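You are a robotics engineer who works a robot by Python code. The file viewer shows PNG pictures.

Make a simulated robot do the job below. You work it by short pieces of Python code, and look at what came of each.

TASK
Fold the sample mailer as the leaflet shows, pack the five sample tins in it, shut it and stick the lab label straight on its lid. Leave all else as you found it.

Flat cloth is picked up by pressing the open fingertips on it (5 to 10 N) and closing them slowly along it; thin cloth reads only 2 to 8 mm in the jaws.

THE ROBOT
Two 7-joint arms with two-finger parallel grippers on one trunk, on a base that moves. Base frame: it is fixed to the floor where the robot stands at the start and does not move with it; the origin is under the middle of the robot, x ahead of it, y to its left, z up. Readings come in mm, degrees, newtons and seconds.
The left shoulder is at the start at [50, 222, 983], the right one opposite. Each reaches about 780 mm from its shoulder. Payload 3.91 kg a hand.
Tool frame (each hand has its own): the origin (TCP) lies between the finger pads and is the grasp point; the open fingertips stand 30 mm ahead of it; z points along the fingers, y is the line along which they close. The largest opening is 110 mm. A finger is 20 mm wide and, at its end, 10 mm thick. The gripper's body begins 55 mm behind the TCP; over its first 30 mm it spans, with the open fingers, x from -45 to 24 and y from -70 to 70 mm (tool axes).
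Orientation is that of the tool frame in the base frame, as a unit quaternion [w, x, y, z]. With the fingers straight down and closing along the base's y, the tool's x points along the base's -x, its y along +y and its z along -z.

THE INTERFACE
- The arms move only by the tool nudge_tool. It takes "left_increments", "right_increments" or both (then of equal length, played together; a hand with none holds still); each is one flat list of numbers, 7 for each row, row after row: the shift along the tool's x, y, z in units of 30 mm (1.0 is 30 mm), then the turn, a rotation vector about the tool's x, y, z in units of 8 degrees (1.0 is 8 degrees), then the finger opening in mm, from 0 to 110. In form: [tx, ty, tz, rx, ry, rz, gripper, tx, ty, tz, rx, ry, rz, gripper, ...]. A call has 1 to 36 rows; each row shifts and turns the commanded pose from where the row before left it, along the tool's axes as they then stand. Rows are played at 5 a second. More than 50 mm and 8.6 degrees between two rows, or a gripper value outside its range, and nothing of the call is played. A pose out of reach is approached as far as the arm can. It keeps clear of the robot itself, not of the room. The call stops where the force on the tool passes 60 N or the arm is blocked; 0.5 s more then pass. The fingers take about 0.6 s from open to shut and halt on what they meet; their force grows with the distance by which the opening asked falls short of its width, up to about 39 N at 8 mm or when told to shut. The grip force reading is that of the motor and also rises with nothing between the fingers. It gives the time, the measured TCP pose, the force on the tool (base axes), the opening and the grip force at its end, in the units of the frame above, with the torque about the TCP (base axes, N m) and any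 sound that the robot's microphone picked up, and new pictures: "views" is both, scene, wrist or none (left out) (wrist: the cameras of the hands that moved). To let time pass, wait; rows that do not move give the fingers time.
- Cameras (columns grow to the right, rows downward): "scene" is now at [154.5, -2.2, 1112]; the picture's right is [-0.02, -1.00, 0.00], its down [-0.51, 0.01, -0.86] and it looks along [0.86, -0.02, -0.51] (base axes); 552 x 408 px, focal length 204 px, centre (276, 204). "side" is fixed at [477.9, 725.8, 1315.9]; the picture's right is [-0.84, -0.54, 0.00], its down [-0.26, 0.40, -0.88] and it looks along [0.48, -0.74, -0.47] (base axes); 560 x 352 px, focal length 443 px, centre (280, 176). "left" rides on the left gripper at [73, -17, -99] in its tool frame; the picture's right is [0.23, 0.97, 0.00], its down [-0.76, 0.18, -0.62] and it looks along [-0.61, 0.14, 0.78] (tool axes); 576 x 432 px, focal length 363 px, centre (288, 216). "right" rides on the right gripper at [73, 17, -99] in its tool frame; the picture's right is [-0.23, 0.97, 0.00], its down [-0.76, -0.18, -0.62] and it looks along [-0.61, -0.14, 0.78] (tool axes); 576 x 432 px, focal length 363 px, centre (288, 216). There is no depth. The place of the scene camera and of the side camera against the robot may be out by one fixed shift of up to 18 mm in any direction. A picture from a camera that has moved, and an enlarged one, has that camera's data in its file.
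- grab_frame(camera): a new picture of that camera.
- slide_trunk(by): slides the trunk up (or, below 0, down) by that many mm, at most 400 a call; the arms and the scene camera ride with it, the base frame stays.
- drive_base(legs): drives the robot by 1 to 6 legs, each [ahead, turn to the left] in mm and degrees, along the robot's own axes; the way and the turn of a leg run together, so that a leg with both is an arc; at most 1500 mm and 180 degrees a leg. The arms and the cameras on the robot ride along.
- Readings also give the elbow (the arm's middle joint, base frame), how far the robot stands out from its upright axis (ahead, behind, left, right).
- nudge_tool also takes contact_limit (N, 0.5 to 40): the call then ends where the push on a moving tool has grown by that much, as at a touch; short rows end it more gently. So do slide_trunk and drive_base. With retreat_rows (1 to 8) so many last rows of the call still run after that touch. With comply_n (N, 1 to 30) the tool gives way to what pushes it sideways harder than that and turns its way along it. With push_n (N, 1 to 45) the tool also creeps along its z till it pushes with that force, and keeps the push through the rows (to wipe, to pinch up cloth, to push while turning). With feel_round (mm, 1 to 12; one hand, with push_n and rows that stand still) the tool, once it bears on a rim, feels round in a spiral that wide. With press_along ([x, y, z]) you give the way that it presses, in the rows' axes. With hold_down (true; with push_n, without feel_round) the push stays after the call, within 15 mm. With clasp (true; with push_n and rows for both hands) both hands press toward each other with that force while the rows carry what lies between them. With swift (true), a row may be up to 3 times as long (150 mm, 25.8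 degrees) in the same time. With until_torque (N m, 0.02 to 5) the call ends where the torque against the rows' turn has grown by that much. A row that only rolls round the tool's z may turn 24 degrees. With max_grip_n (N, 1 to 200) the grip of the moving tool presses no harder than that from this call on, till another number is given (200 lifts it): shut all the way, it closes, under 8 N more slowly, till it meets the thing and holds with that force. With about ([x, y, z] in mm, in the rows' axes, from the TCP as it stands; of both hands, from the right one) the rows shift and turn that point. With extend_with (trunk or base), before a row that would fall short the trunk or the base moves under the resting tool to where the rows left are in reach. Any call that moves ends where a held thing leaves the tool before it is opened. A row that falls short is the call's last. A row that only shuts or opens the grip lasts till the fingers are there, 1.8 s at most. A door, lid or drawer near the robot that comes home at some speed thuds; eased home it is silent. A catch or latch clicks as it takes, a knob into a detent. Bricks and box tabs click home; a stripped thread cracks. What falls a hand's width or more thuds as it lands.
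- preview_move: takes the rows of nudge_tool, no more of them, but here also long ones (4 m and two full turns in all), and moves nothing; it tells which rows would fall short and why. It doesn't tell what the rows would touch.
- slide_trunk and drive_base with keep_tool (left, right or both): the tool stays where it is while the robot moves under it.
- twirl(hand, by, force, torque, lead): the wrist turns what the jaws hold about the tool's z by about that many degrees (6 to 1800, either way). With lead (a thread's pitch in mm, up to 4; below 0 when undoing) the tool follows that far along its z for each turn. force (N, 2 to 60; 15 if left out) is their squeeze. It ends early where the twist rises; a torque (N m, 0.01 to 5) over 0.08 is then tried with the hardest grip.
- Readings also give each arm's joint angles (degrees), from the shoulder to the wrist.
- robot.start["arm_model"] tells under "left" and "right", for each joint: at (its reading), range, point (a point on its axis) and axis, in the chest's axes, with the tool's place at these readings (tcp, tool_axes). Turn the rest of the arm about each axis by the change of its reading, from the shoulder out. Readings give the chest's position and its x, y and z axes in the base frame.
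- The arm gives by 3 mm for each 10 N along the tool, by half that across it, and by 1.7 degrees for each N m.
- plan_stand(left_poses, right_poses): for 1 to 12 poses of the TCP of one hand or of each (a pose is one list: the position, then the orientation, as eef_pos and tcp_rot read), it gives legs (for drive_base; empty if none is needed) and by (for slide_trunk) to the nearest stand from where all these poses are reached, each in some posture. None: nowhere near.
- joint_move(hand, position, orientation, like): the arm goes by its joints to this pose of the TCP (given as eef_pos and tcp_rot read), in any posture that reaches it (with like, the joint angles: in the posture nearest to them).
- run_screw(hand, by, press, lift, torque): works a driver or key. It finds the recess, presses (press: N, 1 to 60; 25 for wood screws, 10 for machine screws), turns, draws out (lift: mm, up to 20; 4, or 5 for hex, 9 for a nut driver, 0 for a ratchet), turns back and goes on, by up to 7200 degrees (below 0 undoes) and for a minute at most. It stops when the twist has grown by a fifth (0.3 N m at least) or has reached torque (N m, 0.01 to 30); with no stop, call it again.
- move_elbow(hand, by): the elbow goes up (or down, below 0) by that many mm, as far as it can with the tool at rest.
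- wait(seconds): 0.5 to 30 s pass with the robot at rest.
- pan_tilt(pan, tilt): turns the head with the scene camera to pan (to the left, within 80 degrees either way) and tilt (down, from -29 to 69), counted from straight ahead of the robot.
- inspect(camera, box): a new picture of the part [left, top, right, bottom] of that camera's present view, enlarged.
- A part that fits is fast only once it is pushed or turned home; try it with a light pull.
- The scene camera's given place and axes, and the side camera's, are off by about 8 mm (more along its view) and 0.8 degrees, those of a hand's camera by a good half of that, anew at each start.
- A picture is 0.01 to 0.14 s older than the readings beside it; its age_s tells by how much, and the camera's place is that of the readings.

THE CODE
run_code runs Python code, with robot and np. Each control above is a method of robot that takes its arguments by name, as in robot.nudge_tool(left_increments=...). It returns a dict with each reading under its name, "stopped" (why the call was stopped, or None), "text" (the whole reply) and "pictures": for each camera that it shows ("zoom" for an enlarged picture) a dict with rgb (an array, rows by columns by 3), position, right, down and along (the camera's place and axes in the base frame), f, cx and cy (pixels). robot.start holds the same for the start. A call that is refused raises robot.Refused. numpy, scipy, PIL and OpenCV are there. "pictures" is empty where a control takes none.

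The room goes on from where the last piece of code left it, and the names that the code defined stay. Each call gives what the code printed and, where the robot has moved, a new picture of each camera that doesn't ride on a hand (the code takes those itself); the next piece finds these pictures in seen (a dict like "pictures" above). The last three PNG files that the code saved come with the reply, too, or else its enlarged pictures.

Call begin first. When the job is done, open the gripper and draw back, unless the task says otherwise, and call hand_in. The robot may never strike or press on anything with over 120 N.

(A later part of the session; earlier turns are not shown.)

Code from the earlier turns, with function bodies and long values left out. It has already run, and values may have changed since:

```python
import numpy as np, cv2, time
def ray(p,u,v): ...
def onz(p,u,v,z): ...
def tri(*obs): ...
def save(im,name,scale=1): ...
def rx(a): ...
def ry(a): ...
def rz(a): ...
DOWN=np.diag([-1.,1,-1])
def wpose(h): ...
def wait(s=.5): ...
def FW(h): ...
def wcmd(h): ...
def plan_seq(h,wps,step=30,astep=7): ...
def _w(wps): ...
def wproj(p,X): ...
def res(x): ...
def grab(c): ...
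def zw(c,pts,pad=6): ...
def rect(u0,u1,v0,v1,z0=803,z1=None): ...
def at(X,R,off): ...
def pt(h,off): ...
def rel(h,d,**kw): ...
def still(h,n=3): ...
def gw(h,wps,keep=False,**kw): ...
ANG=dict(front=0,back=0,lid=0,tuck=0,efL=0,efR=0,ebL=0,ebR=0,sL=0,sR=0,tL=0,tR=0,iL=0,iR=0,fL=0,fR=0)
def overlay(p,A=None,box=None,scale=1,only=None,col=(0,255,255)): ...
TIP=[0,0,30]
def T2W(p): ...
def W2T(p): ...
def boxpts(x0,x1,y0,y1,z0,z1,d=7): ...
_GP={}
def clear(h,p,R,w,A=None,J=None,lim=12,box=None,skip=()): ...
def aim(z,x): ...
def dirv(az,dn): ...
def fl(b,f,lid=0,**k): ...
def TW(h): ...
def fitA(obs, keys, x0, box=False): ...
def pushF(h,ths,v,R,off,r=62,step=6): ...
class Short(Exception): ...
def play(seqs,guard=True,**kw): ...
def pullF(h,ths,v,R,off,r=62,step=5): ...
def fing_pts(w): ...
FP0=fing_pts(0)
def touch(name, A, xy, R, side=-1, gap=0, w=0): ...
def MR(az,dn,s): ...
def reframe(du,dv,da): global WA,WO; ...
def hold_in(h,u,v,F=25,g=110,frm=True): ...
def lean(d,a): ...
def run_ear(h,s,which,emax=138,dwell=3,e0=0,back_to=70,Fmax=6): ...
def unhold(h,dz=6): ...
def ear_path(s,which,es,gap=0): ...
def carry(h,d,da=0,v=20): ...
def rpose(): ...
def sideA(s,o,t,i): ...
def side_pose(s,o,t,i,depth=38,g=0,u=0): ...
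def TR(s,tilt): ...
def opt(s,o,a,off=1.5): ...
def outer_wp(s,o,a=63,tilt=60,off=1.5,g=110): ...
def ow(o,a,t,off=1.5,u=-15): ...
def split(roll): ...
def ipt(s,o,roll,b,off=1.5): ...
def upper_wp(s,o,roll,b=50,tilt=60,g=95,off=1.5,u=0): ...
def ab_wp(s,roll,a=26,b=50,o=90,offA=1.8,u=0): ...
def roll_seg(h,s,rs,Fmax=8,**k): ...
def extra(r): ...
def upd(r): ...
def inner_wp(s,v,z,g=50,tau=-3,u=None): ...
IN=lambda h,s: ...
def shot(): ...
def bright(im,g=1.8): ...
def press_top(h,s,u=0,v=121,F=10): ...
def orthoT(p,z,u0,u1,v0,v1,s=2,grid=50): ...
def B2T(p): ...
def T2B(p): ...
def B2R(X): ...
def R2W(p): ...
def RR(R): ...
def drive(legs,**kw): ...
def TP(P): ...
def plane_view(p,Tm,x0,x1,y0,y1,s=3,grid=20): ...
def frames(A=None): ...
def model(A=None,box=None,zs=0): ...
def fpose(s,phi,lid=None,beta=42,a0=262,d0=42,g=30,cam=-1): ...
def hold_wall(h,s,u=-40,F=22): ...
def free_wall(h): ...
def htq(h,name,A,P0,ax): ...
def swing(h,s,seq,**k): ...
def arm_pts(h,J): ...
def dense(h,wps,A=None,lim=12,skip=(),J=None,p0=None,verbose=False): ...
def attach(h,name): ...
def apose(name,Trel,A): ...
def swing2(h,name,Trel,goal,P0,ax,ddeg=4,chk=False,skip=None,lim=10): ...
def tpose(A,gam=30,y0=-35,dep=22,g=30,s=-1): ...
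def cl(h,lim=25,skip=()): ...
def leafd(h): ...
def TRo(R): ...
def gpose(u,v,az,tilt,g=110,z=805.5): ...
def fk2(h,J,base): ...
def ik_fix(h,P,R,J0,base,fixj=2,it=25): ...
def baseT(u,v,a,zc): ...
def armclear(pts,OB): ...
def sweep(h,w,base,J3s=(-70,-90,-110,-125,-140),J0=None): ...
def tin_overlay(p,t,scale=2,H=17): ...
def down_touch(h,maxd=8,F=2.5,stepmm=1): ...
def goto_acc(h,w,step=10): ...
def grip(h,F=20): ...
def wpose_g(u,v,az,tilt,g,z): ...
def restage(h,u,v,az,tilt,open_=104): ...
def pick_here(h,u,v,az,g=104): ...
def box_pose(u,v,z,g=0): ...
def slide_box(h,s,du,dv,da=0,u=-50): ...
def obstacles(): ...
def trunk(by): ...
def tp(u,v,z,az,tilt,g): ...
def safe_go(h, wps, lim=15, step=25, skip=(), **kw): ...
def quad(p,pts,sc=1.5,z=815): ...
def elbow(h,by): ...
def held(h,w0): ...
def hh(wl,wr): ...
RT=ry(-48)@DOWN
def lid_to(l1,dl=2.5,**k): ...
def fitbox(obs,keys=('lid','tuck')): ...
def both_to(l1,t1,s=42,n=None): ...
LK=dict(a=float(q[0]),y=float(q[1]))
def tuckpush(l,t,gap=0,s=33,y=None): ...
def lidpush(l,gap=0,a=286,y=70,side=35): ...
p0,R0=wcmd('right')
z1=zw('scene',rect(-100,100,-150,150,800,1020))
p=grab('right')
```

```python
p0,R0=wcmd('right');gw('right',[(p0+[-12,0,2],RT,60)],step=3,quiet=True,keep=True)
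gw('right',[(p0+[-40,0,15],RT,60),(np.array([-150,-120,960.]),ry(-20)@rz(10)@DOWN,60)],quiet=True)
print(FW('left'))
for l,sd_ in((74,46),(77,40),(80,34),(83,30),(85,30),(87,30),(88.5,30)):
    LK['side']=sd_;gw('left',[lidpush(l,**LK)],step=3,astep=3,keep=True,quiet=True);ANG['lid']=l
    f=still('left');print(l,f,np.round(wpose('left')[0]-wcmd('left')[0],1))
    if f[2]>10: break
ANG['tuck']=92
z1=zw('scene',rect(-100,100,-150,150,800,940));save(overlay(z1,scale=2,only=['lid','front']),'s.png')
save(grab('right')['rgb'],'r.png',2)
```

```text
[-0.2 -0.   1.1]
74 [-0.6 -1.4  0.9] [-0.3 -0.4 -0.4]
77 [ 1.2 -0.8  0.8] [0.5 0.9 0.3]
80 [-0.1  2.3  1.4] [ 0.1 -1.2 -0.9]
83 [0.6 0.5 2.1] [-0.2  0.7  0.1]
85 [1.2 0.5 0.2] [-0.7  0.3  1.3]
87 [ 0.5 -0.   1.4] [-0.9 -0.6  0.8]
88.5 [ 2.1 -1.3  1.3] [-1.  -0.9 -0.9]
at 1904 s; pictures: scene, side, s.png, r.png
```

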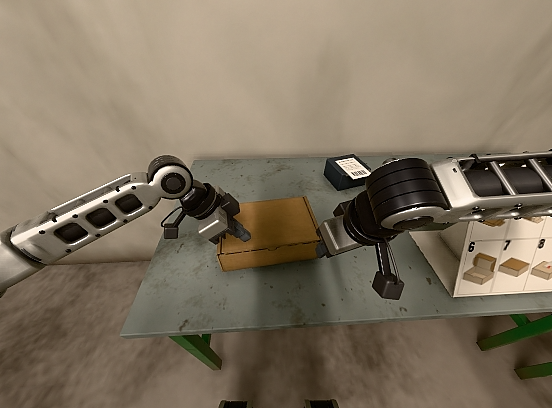

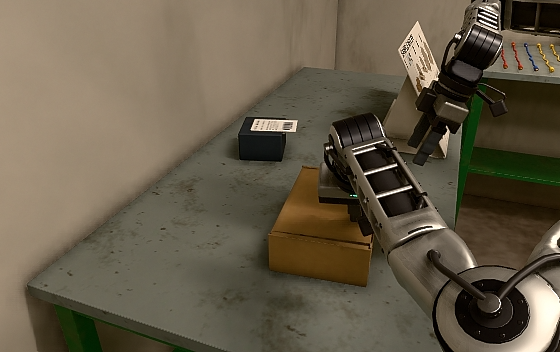

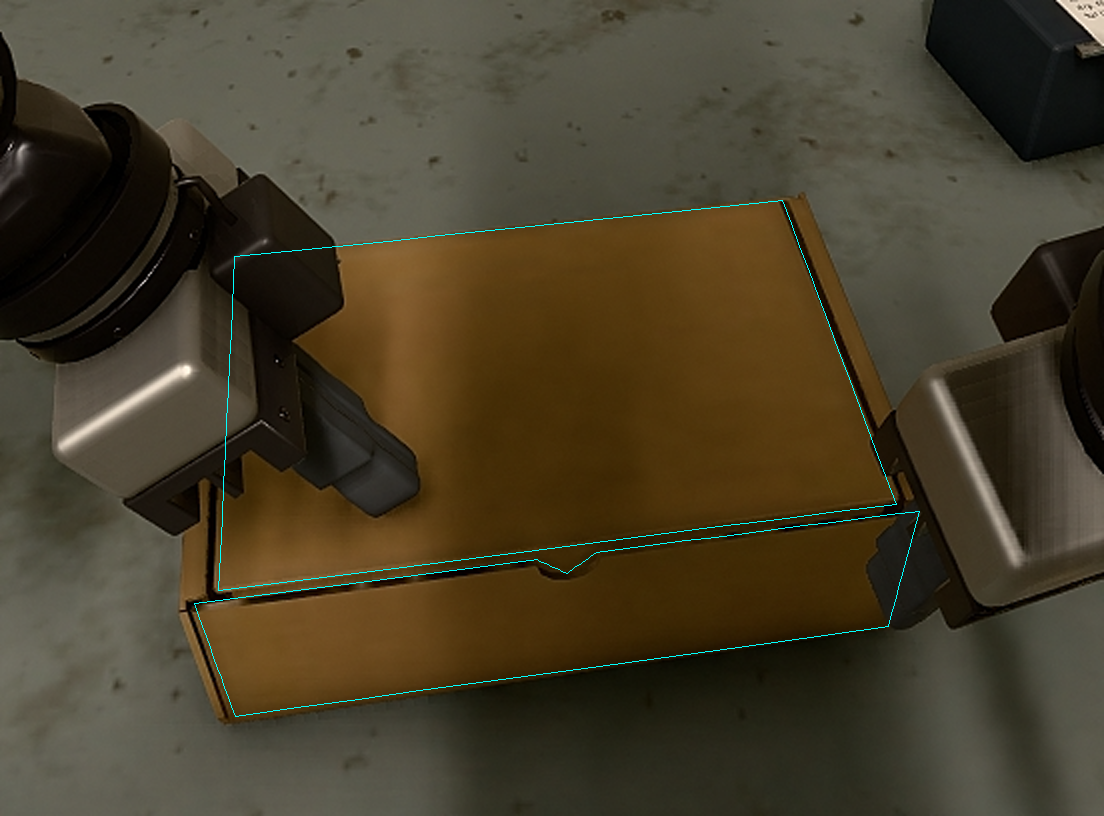

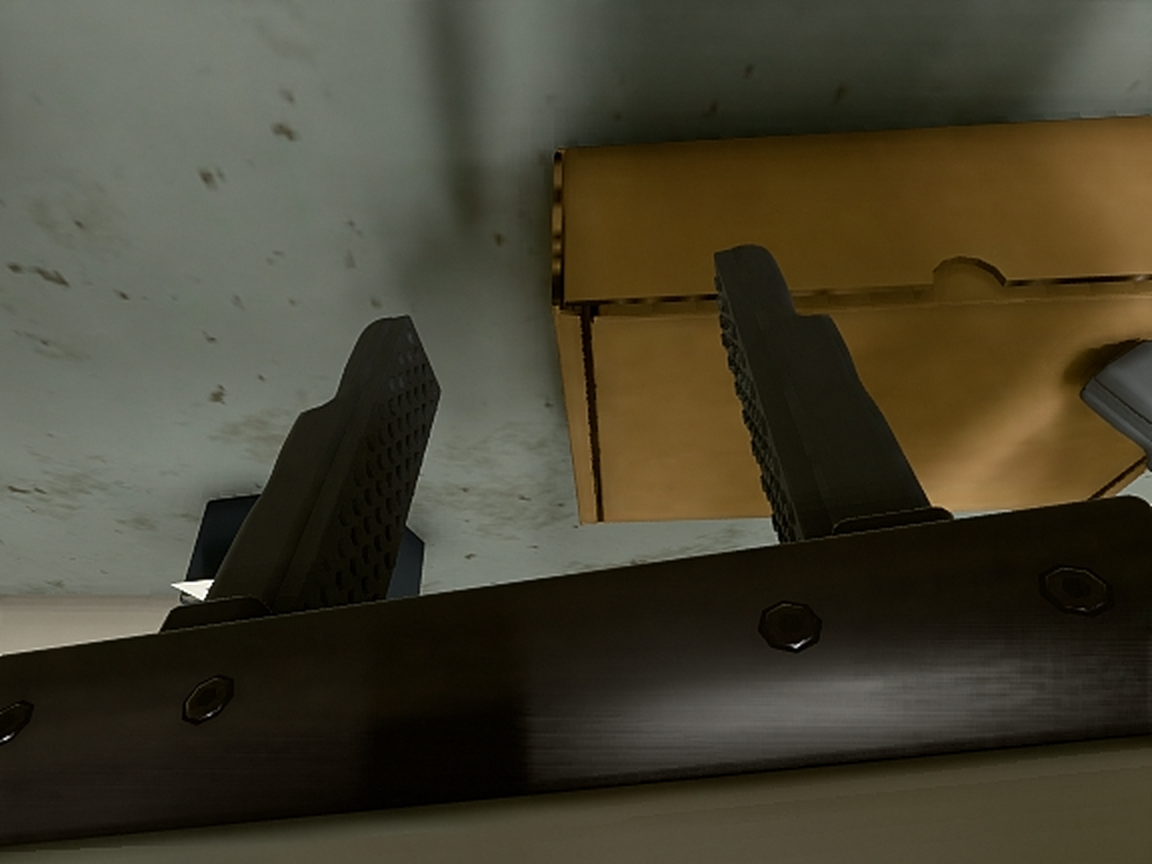

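```python
h='left'
for i in range(12):
    rel(h,[0,0,-1],quiet=True);f=still(h);zt_=(FP0@wpose(h)[1].T+wpose(h)[0])[:,2].min();print(round(zt_,1),f)
    if f[2]>7: break
a_=grab('right')['rgb']
wait(10);print(FW(h))
rel(h,[0,0,25],quiet=True,step=3);wait(3)
b_=grab('right')['rgb']
save(np.vstack([a_[50:280,250:],b_[50:280,250:]]),'r.png',3)
```

```text
880.9 [ 0.1 -0.7  1.1]
879.7 [-0.4  0.7  0.6]
878.8 [-0.4 -1.   0.5]
877.4 [-0.  -0.7  1.2]
875.3 [ 1.4 -0.6  1.4]
876.4 [ 0.6 -0.2  2. ]
874.1 [-1.2 -0.4  1.3]
873.6 [-1.4  0.2  1.4]
873.5 [-0.9  2.9  3.6]
873.4 [-1.5  3.3  6.4]
873.4 [-0.3  1.7  7.9]
[-0.9  0.7  6.9]
at 1932 s; pictures: scene, side, r.png
```

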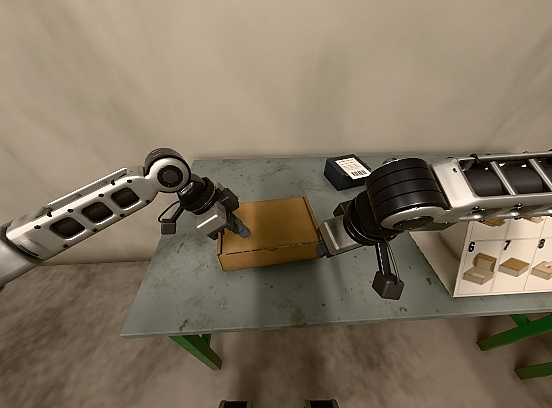

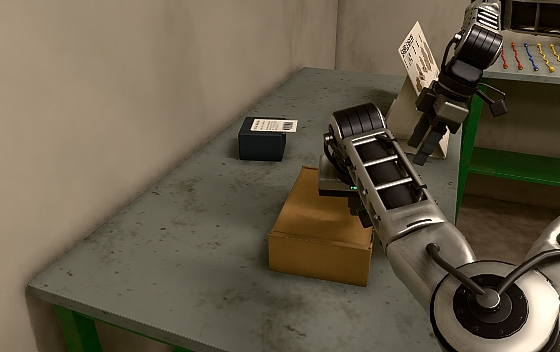

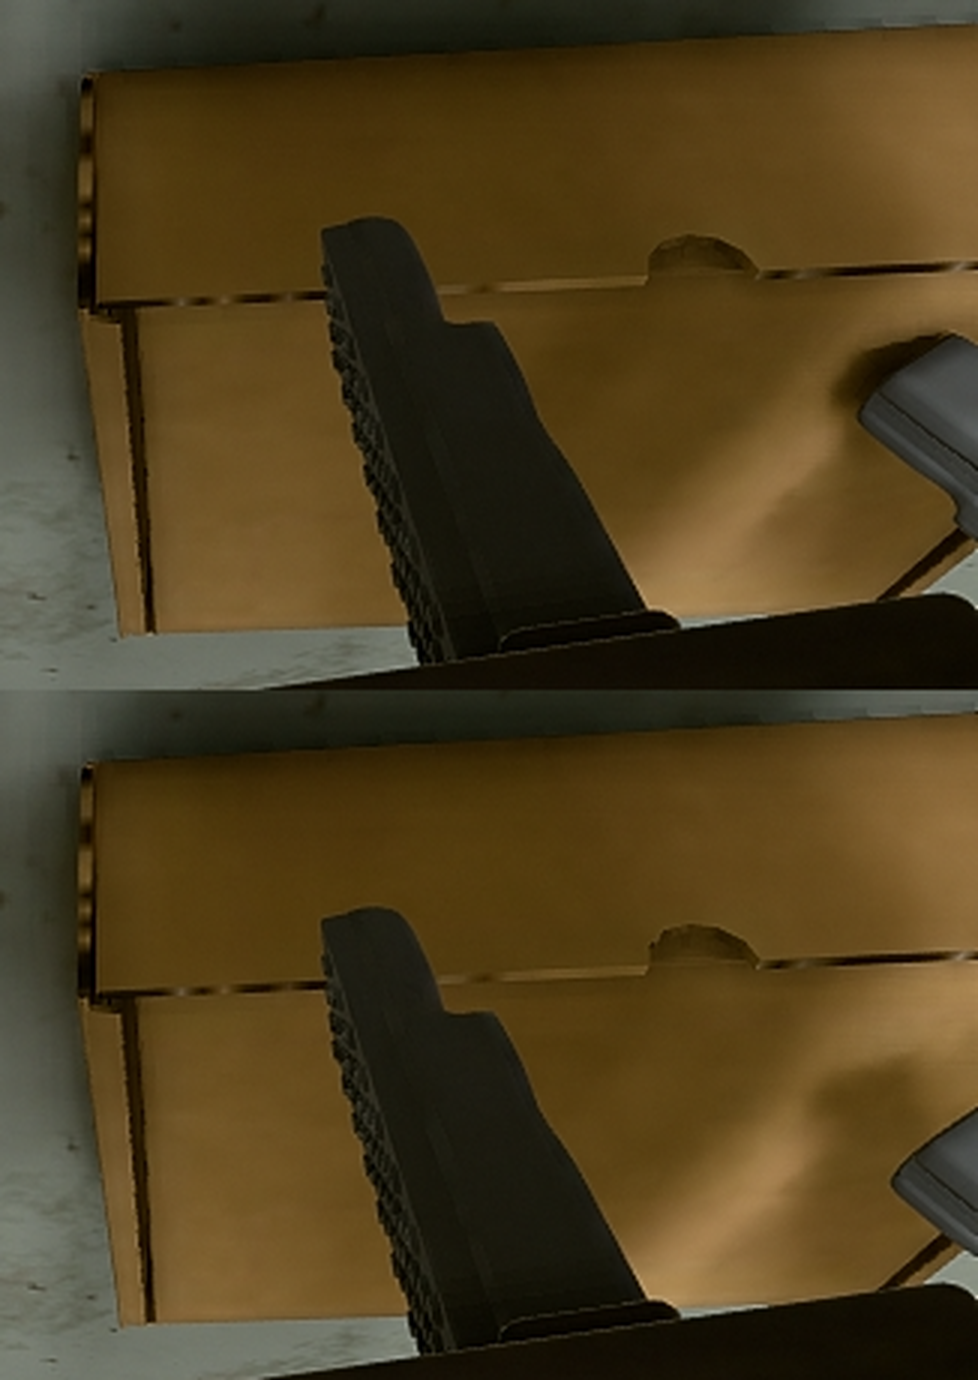

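```python
ANG.update(lid=92,tuck=88)
gw('left',[(np.array([-60,150,990.]),rz(-60)@DOWN,60),(np.array([-90,280,1020.]),rz(-45)@DOWN,60)],quiet=True)
w=tp(90,-230,925,-25,0,100)
dense('right',[(np.array([-100,-190,990.]),DOWN,100),w],lim=25);safe_go('right',[(np.array([-100,-190,990.]),DOWN,100),w])
LB=TP([[165,-190,800],[335,-190,880],[165,-345,880],[335,-345,800]])
za=zw('side',LB);save(za['rgb'],'a.png',1.5)
pb=grab('right');save(pb['rgb'],'b.png',2)
```

```text
dense right {} J [ 86.  25. -91.  51.  89. -86.  49.]
[ -86. -176.  960.] [ 89.  46. -89. 110.  90. -90.  55.] leaf 138 [] [ 0.3 -0.6 -0.3]
[  91. -230.  925.] [ 86.  25. -90.  51.  89. -86.  49.] leaf 86 [] [ 0.2  0.  -0.2]
at 1939 s; pictures: scene, side, a.png, b.png
```

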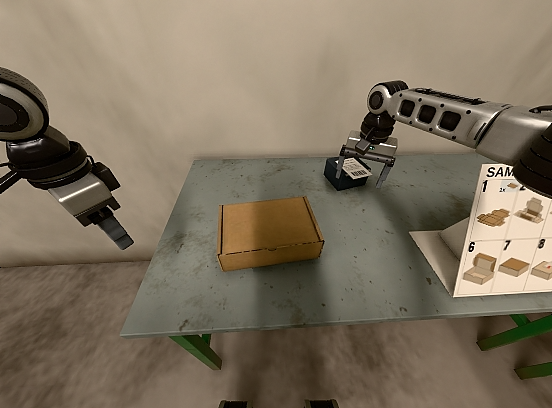

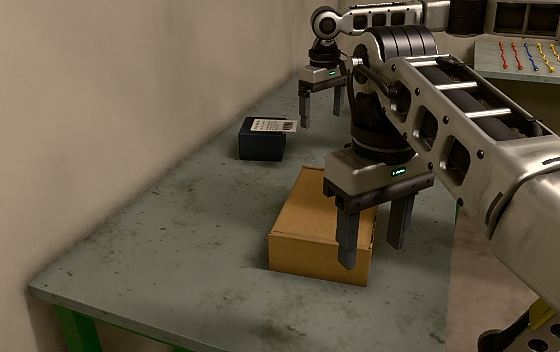

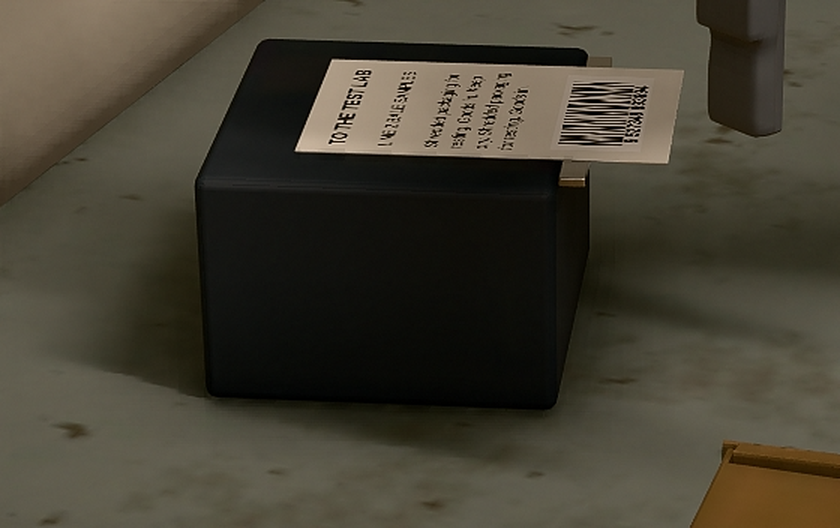

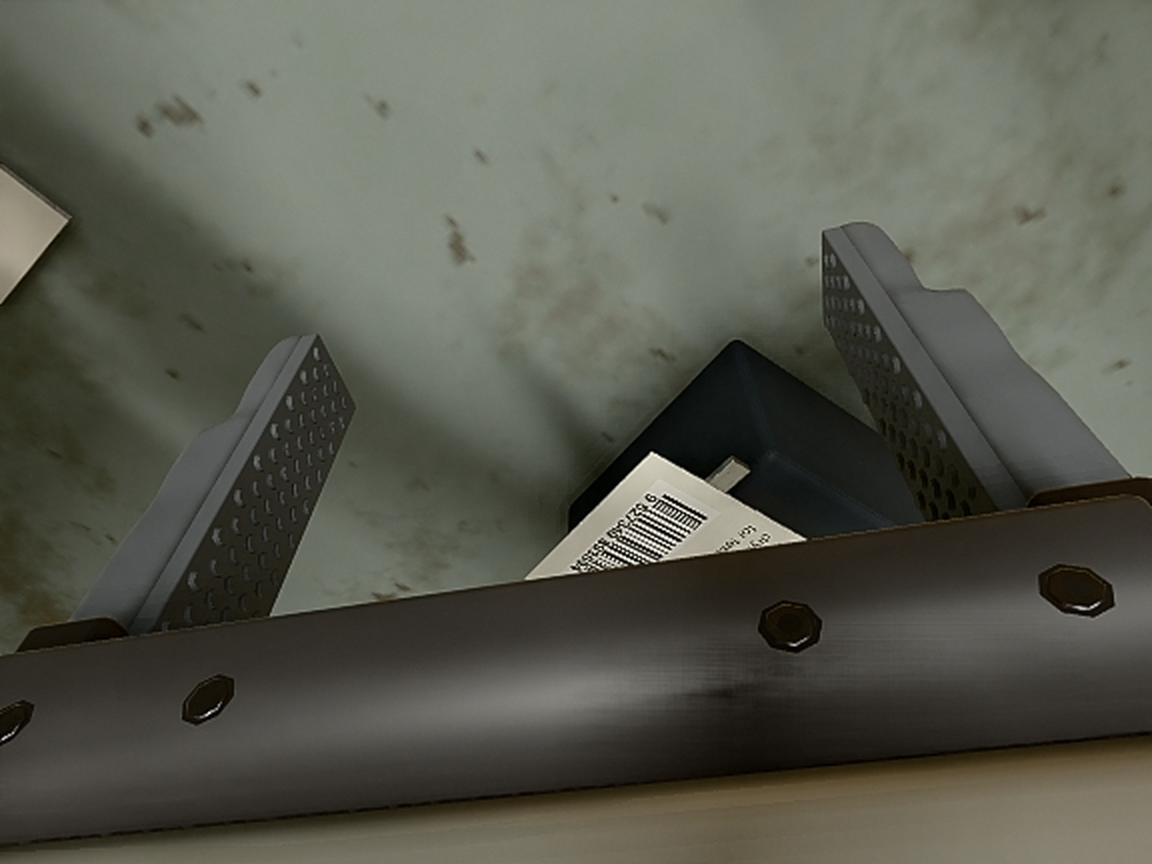

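```python
w=tp(130,-230,900,-22,22,100);dense('right',[w],lim=20);safe_go('right',[w])
pc=grab('right');save(pc['rgb'],'c.png',2)
for nm,a in (('FL',(668,163)),('FR',(684,70)),('BL',(295,152)),('BR',(331,60)),('barL',(586,180))):
    print(nm,np.round(B2T(onz(za,a[0]/1.5,a[1]/1.5,872)),1))
print(np.round(B2T(tri((za,668/1.5,163/1.5),(pb,652/2,452/2))[0]),1),tri((za,668/1.5,163/1.5),(pb,652/2,452/2))[1])
gw('left',[(R2W([380,120,1000]),RR(DOWN),0)],quiet=True)
zl_=zw('scene',np.array([pt('left',[x_,y_,z_]) for x_ in(-50,30) for y_ in(-80,80) for z_ in(-110,30)]))
im=cv2.resize(zl_['rgb'],None,fx=2,fy=2,interpolation=cv2.INTER_CUBIC)
for y_ in (-70,-60,-50,50,60,70):
    uv=wproj(zl_,np.array([pt('left',[24,y_,-55]),pt('left',[24,y_,-110])]))*2;cv2.line(im,tuple(uv[0].astype(int)),tuple(uv[1].astype(int)),(0,255,255),1)
save(im,'g.png')
```

```text
dense right {} J [ 83.  29. -92.  65.  67. -71.  62.]
[ 128. -229.  898.] [ 84.  29. -96.  66.  69. -69.  63.] leaf 81 [] [ 1.6 -1.6 -0.5]
FL [ 170.6 -263.7  872. ]
FR [ 193.3 -337.   872. ]
BL [ 280.2 -228.5  872. ]
BR [ 303.3 -302.   872. ]
barL [ 188.9 -242.2  872. ]
[ 167.6 -257.1  874.7] [0.6, 0.6]
at 1942 s; pictures: scene, side, c.png, g.png
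```

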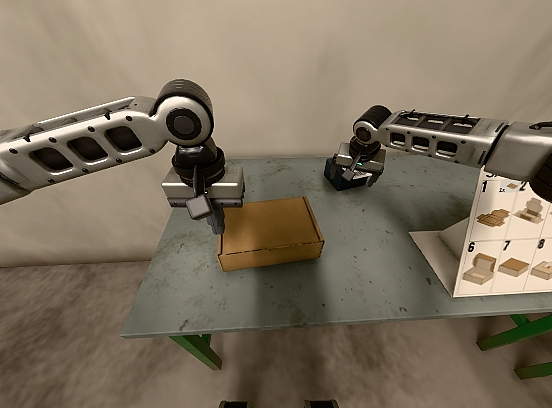

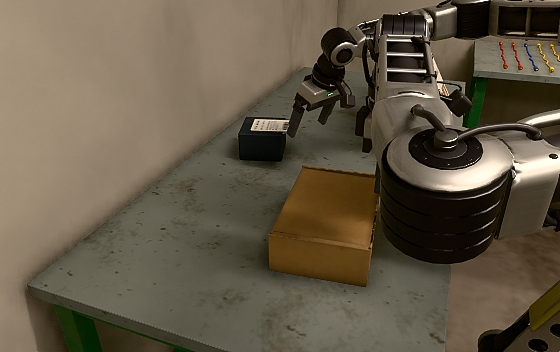

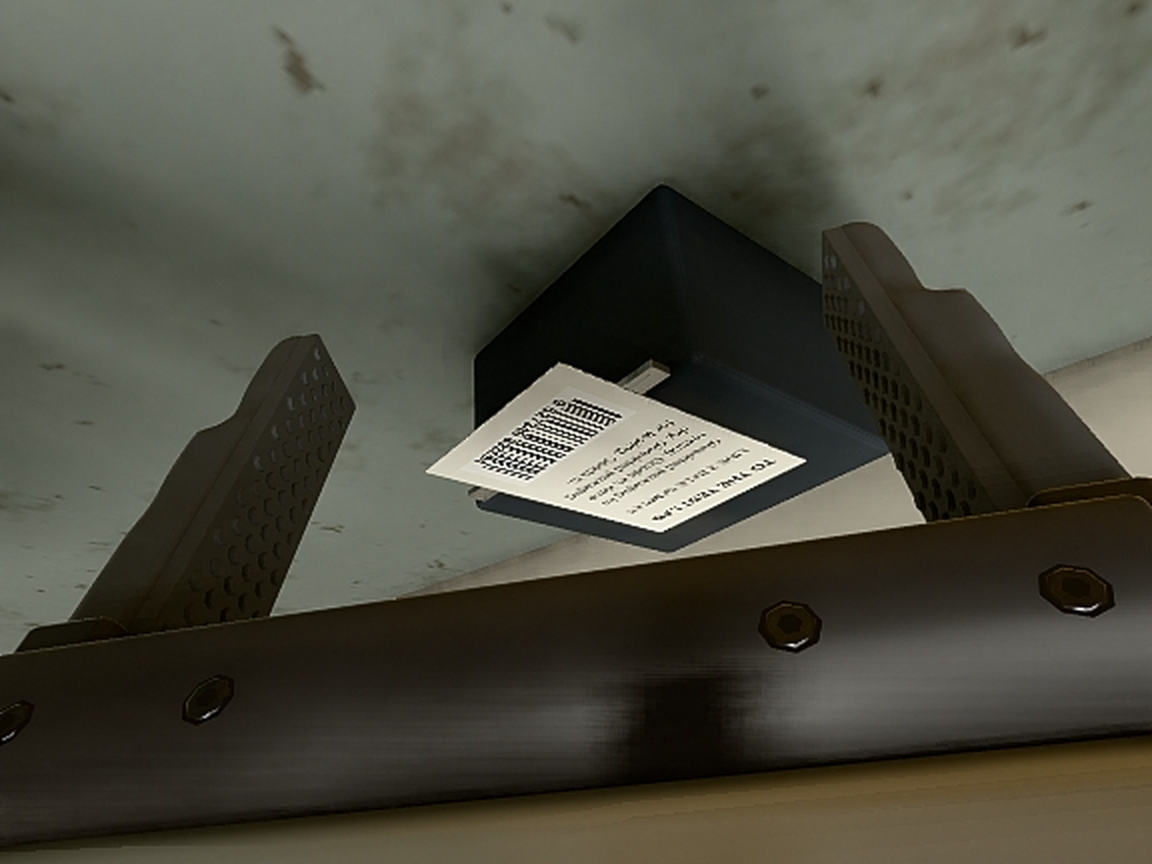

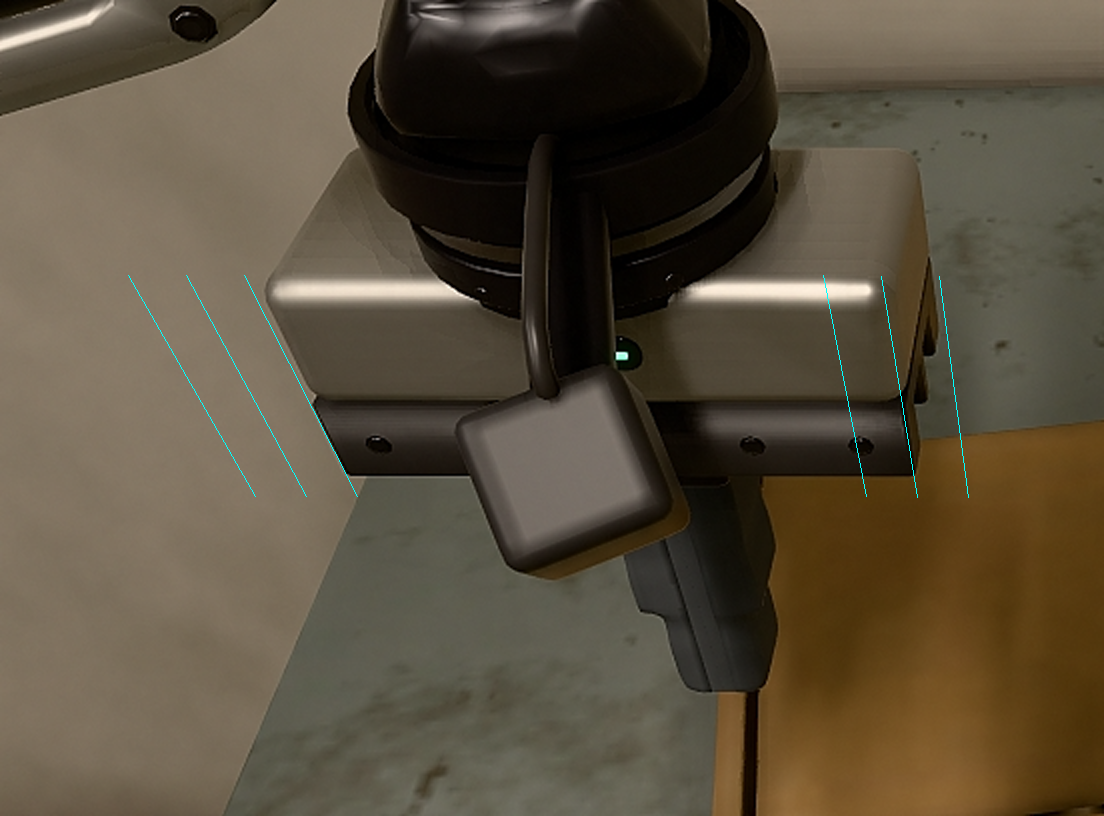

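```python
LC={}
for nm,a,c in (('FL',(668,163),(558,363)),('FR',(684,70),(427,471)),('BL',(295,152),(806,461)),('BR',(331,60),(664,532)),('bar',(586,182),(654,361))):
    X,e=tri((za,a[0]/1.5,a[1]/1.5),(pc,c[0]/2,c[1]/2));LC[nm]=B2T(X);print(nm,np.round(LC[nm],1),e)
ax=(LC['BL']+LC['BR']-LC['FL']-LC['FR'])/2;print('len',np.linalg.norm(ax),'az',np.degrees(np.arctan2(ax[1],ax[0])),'w',np.linalg.norm(LC['FL']-LC['FR']),'overhang',(LC['bar']-LC['FL'])@ax/np.linalg.norm(ax))
def grip_pts(h,w):
    k=(h,round(w),'b')
    if k in _GP: return _GP[k]
    s=-1 if h=='left' else 1;o={};yb=max(58,w/2+15)
    o['fing']=np.vstack([boxpts(-10,10,w/2,w/2+9,5,30,5),boxpts(-10,10,w/2,w/2+15,-55,5,5),boxpts(-10,10,-w/2-9,-w/2,5,30,5),boxpts(-10,10,-w/2-15,-w/2,-55,5,5)])
    o['body']=boxpts(-45,24,-yb,yb,-110,-55)
    o['cam']=np.vstack([boxpts(55,100,17*s-22,17*s+22,-130,-85),boxpts(40,70,10*s-12,10*s+12,-150,-120)])
    th=np.linspace(0,2*np.pi,30)
    o['wrist']=np.vstack([np.c_[45*np.cos(th),45*np.sin(th),np.full(30,z)] for z in np.arange(-235,-109,9)]+[boxpts(-70,-40,-25,25,-150,-95)])
    _GP[k]=o;return o
def level(az,camside,dn=0):
    z=dirv(az,dn);return aim(z,camside*np.array([-np.sin(np.radians(az)),np.cos(np.radians(az)),0]))
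FE=(LC['FL']+LC['FR'])/2;AX=ax/np.linalg.norm(ax)
def lgrasp(az,camside,dep=18,g=20,dn=0):
    R=TRo(level(az,camside,dn));return (at(T2W(FE+AX*dep),R,TIP),R,g)
P,a=rpose()
for hnd,sts in (('right',[(P[0],P[1],a,1177),(P[0],P[1],a,1080),(-480,-60,0,1080)]),('left',[(-480,-400,0,1100),(-480,-480,0,1100),(-450,-300,-15,1100)])):
    for st in sts:
        for az in (17.5,0,-15):
            for cs in (1,-1):
                w=lgrasp(az,cs);o=[]
                for J0 in ([45,45,-60,90,-20,-30,0],[45,45,-60,90,-20,-30,-150],[45,45,-60,90,-20,-30,150]):
                    o=sweep(hnd,w,baseT(*st),J3s=(-60,-40,-20,0),J0=J0)
                    if o: break
                print(hnd,np.round(st),az,cs,[x[:2] for x in o],o[len(o)//2][3] if o else None,clear(hnd,w[0],w[1],20,None,None,15,skip=('label','disp')))
```

```text
FL [ 168.4 -258.4  874.3] [0.2, 0.2]
FR [ 191.  -330.9  874.6] [0.0, 0.0]
BL [ 277.5 -222.9  875.2] [0.5, 0.5]
BR [ 299.7 -294.6  875.9] [0.6, 0.6]
bar [ 186.8 -237.3  873.5] [0.2, 0.2]
len 114.68267488630549 az 18.240263162028153 w 75.9354846209745 overhang 24.00360559721952
right [-497.    8.   -1. 1177.] 17.5 1 [(-60, -21), (-40, -14), (-20, -4), (0, 10)] [33, 23, -20, 48, -29, 24, 147] []
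right [-497.    8.   -1. 1177.] 17.5 -1 [(-60, -21)] [44, 35, -60, 48, -141, -26, 110] []
right [-497.    8.   -1. 1177.] 0 1 [(0, 63)] [26, 8, 0, 59, -40, 8, 137] []
right [-497.    8.   -1. 1177.] 0 -1 [(-60, 18), (-40, 29), (-20, 45)] [33, 27, -40, 59, -93, -19, 46] []
right [-497.    8.   -1. 1177.] -15 1 [(-60, 56), (-40, 70), (-20, 90), (0, 112)] [29, 11, -20, 58, -86, -25, -163] []
right [-497.    8.   -1. 1177.] -15 -1 [(-60, 56), (-40, 70), (-20, 90), (0, 112)] [29, 11, -20, 58, -86, -25, 17] []
right [-497.    8.   -1. 1080.] 17.5 1 [(-60, -43), (-40, -35)] [39, 40, -40, 69, -4, 7, 146] []
right [-497.    8.   -1. 1080.] 17.5 -1 [(-60, -44)] [48, 46, -60, 69, -118, -12, 92] []
right [-497.    8.   -1. 1080.] 0 1 [(-20, 28), (0, 62)] [26, 10, 0, 78, 23, -14, 76] []
right [-497.    8.   -1. 1080.] 0 -1 [(-60, -5), (-40, 6), (-20, 28), (0, 62)] [29, 24, -20, 78, -22, -14, -38] []
right [-497.    8.   -1. 1080.] -15 1 [(-20, 72), (0, 113)] [27, 1, 0, 77, -43, -19, 133] []
right [-497.    8.   -1. 1080.] -15 -1 [(-60, 24), (-40, 40), (-20, 72), (0, 113)] [30, 16, -20, 77, -48, -31, -22] []
right [-480  -60    0 1080] 17.5 1 [(-20, -44), (0, -7)] [23, 12, 0, 81, 65, -24, 39] []
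right [-480  -60    0 1080] 17.5 -1 [(-60, -50), (-40, -47), (-20, -44), (0, -7)] [26, 27, -20, 81, 57, -10, -114] []
right [-480  -60    0 1080] 0 1 [(-40, -23), (-20, 6), (0, 52)] [24, 18, -20, 86, -31, -22, 143] []
right [-480  -60    0 1080] 0 -1 [(-60, -37), (-40, -23), (-20, 6), (0, 52)] [24, 18, -20, 86, -31, -22, -37] []
right [-480  -60    0 1080] -15 1 [(-40, 8), (-20, 50), (0, 104)] [26, 9, -20, 83, -53, -37, 155] []
right [-480  -60    0 1080] -15 -1 [(-60, -13), (-40, 8), (-20, 50), (0, 104)] [26, 9, -20, 83, -53, -37, -25] []
left [-480 -400    0 1100] 17.5 1 [(-60, 60), (-40, 52), (-20, 35)] [35, 0, -40, 69, -64, -55, -7] []
left [-480 -400    0 1100] 17.5 -1 [(-20, 35)] [28, -11, -20, 69, -80, -41, 167] []
left [-480 -400    0 1100] 0 1 [(-60, 98), (-40, 96), (-20, 87), (0, 62)] [24, -1, -20, 79, -54, -23, -31] []
left [-480 -400    0 1100] 0 -1 [(-40, 97), (-20, 87), (0, 62)] [24, -1, -20, 79, -54, -23, 149] []
left [-480 -400    0 1100] -15 1 [(-60, 145), (-40, 145), (-20, 140), (0, 114)] [25, 7, -20, 80, -3, -11, -73] []
left [-480 -400    0 1100] -15 -1 [(-40, 145), (-20, 140), (0, 114)] [25, 7, -20, 80, -3, -11, 107] []
left [-480 -480    0 1100] 17.5 1 [(-60, 56), (-40, 48), (-20, 29), (0, -3)] [26, 1, -20, 77, -67, -39, -18] []
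left [-480 -480    0 1100] 17.5 -1 [(-20, 29), (0, -3)] [23, -15, 0, 77, -79, -23, 153] []
left [-480 -480    0 1100] 0 1 [(-60, 97), (-40, 94), (-20, 84), (0, 54)] [23, 11, -20, 83, -42, -21, -32] []
left [-480 -480    0 1100] 0 -1 [(-20, 84), (0, 54)] [20, -5, 0, 83, -8, -13, 93] []
left [-480 -480    0 1100] -15 1 [(-60, 145), (-40, 143), (-20, 135), (0, 106)] [25, 20, -20, 81, 23, -8, -87] []
left [-480 -480    0 1100] -15 -1 [(-20, 135), (0, 106)] [22, 4, 0, 81, 56, -20, 39] []
left [-450 -300  -15 1100] 17.5 1 [(-60, 70), (-40, 67), (-20, 56)] [29, 5, -40, 79, -65, -71, -10] []
left [-450 -300  -15 1100] 17.5 -1 [(-40, 67), (-20, 56)] [21, -10, -20, 79, -83, -55, 165] []
left [-450 -300  -15 1100] 0 1 [(-60, 98), (-40, 98), (-20, 98), (0, 82)] [15, 1, -20, 92, -64, -39, -25] []
left [-450 -300  -15 1100] 0 -1 [(-40, 98), (-20, 98), (0, 83)] [15, 1, -20, 92, -64, -39, 155] []
left [-450 -300  -15 1100] -15 1 [(-60, 145), (-40, 145), (-20, 145), (0, 137)] [13, 12, -20, 96, -41, -26, -36] []
left [-450 -300  -15 1100] -15 -1 [(-40, 145), (-20, 145), (0, 138)] [13, 12, -20, 96, -41, -26, 144] []
at 1942 s; pictures: none, as the robot has not moved
```

```python
h='right';gw('left',[(np.array([-90,260,1020.]),rz(-45)@DOWN,0)],quiet=True)
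_ob1=obstacles
def obstacles():
    o=_ob1();o['label']=TP([LC[k] for k in('FL','FR','BR','BL')]);return o
def lp(u,v,z,az,dn,g=24): R=TRo(level(az,-1,dn));return (at(T2W([u,v,z]),R,TIP),R,g)
wL=lgrasp(-15,-1,dep=15.5,g=24);print(np.round(W2T(wL[0]+wL[1]@TIP),1))
path=[tp(60,-200,960,-15,45,40),lp(50,-200,975,-15,35),lp(70,-220,960,-15,12),lp(110,-260,905,-15,3),(wL[0]-wL[1][:,2]*45,wL[1],24)]
dense(h,path+[wL],lim=20,verbose=True)
```

```text
[ 194.4 -289.8  874.6]
0 [  23. -225.  981.] [ 81.  44. -92. 109.  36. -79.  86.]
1 [  10. -223.  992.] [ 83.  45. -98. 116.  24. -81.   5.]
2 [  23. -243.  966.] [ 67.  45. -97. 111. -14. -81.  14.]
3 [  57. -288.  907.] [ 50.  42. -86.  91. -37. -68.  22.]
4 [  95. -311.  875.] [ 47.  35. -81.  72. -47. -58.  30.]
5 [ 137. -328.  875.] [ 49.  28. -77.  57. -51. -50.  34.]
dense right {(4, 'fing-label'): 19.0, (4, 'body-table'): 17.0, (4, 'arm-table'): 20.0, (5, 'fing-disp'): 15.0, (5, 'fing-label'): 10.0, (5, 'body-table'): 17.0, (5, 'arm-table'): 20.0} J [ 49.  28. -77.  57. -51. -50.  34.]
at 1944 s; pictures: scene, side
```

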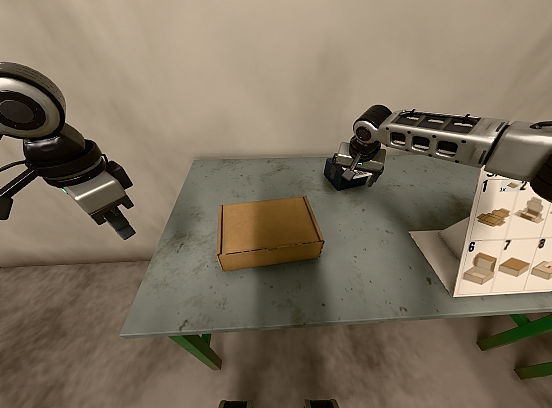

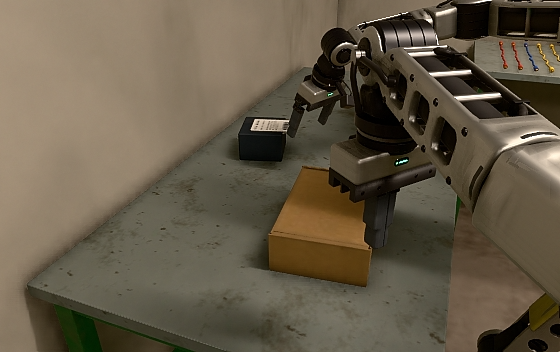

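```python
safe_go(h,path[:3],lim=15)
elbow(h,-70)
safe_go(h,path[3:],lim=15,step=15)
print(goto_acc(h,path[-1]),np.round(wpose(h)[1],3))
za=zw('side',TP([[80,-190,800],[335,-190,900],[80,-345,900],[335,-345,800]]));save(za['rgb'],'a.png',1.5)
pc=grab('right');save(pc['rgb'],'c.png',2)
```

```text
[  58. -202.  960.] [  90.   43. -103.  109.   40.  -75.   92.] leaf 127 [] [ 0.2  0.7 -0.2]
[  50. -198.  977.] [ 106.   38. -125.  116.   32.  -73.   22.] leaf 154 [] [-0.1  0.   0.5]
[  70. -221.  961.] [  88.   38. -125.  110.   -5.  -84.   32.] leaf 117 [] [-0.2  0.4 -0.3]
elbow [-245. -412. 1101.] [  71.   44. -102.  111.  -13.  -82.   17.] 107 []
[ 109. -260.  904.] [  63.   41. -104.   91.  -30.  -74.   31.] leaf 68 [] [-0.1 -0.6  0. ]
[ 150. -278.  871.] [  60.   34. -104.   72.  -36.  -66.   40.] leaf 52 ['fing-label 19', 'body-table 13'] [ 0.5 -0.2 -0.3]
[ 0.5 -0.1  1. ] [[-0.4 -0.   0.9]
 [-0.9  0.  -0.4]
 [ 0.  -1.  -0. ]]
at 1958 s; pictures: scene, side, a.png, c.png
```

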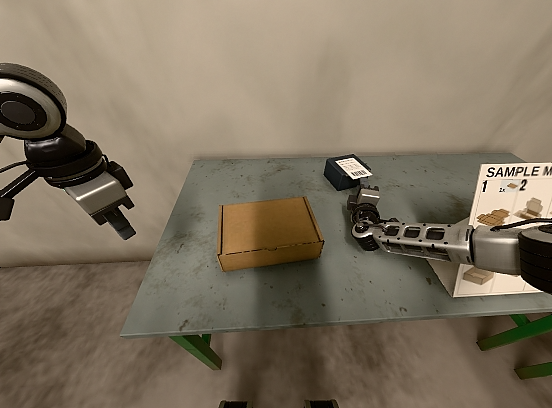

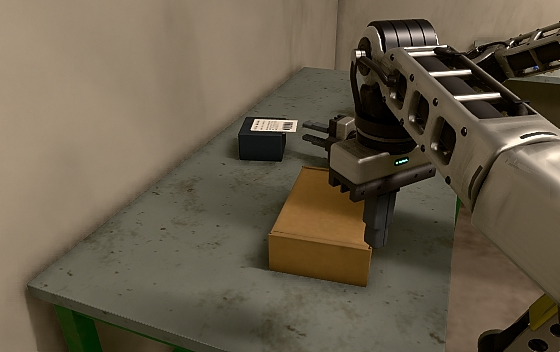

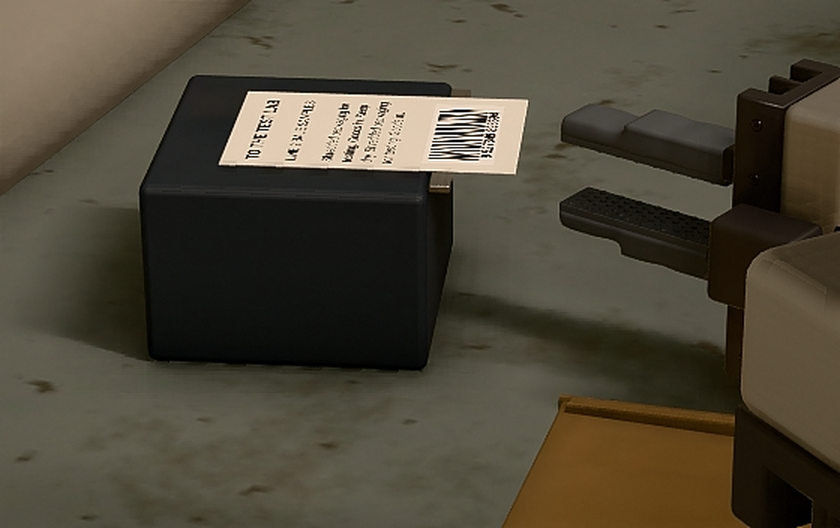

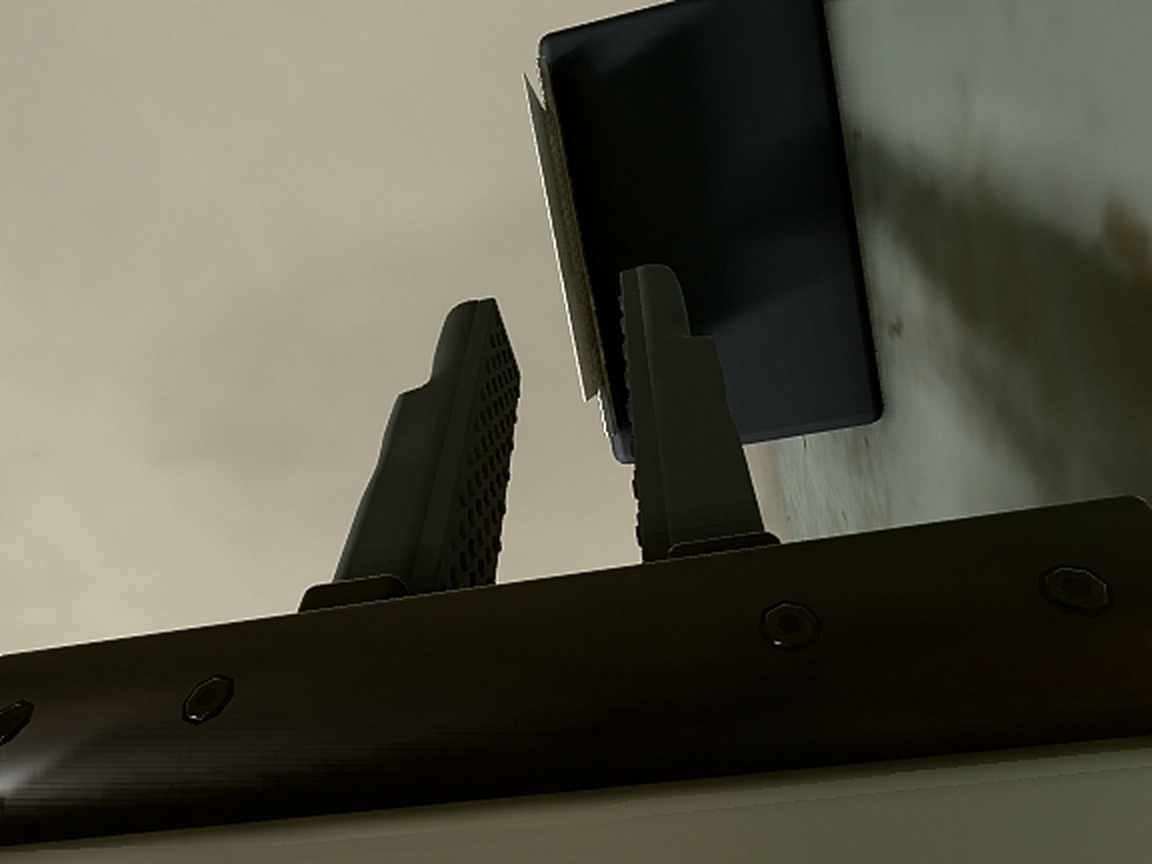

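```python
def z_at(p,uv,Txy):
    o,d=ray(p,uv[0]/2,uv[1]/2);X=T2B([Txy[0],Txy[1],0]);t=((X-o)[:2]@d[:2])/(d[:2]@d[:2]);Y=o+t*d;return round(Y[2],1),round(np.linalg.norm((Y-X)[:2]),1)
print(z_at(pc,(524,73),LC['FR']),z_at(pc,(586,401),LC['FL']),pt(h,TIP))
goto_acc(h,(wL[0]-wL[1][:,2]*18,wL[1],20),8);print(FW(h),leafd(h))
print(goto_acc(h,(wL[0]-wL[1][:,2]*3,wL[1],14),4),FW(h),leafd(h),W2T(pt(h,TIP)))
za=zw('side',TP([[130,-220,850],[300,-220,900],[130,-345,900],[300,-345,850]]));save(za['rgb'],'a.png',1.5)
pc=grab('right');save(pc['rgb'],'c.png',2)
zs_=zw('scene',TP([[130,-200,875],[320,-200,900],[130,-360,900],[320,-360,875]]));save(orthoT(zs_,875,130,320,-360,-200,5,20),'o.png')
```

```text
(np.float64(876.0), np.float64(3.5)) (np.float64(875.6), np.float64(5.1)) [ 122.6 -322.3  873.5]
[-0.5  0.   0.1] 47
[ 0.5 -1.4  0.6] [-0.1 -0.3  0.2] 50 [ 190.9 -287.8  874.1]
at 1961 s; pictures: scene, side, a.png, c.png, o.png
```

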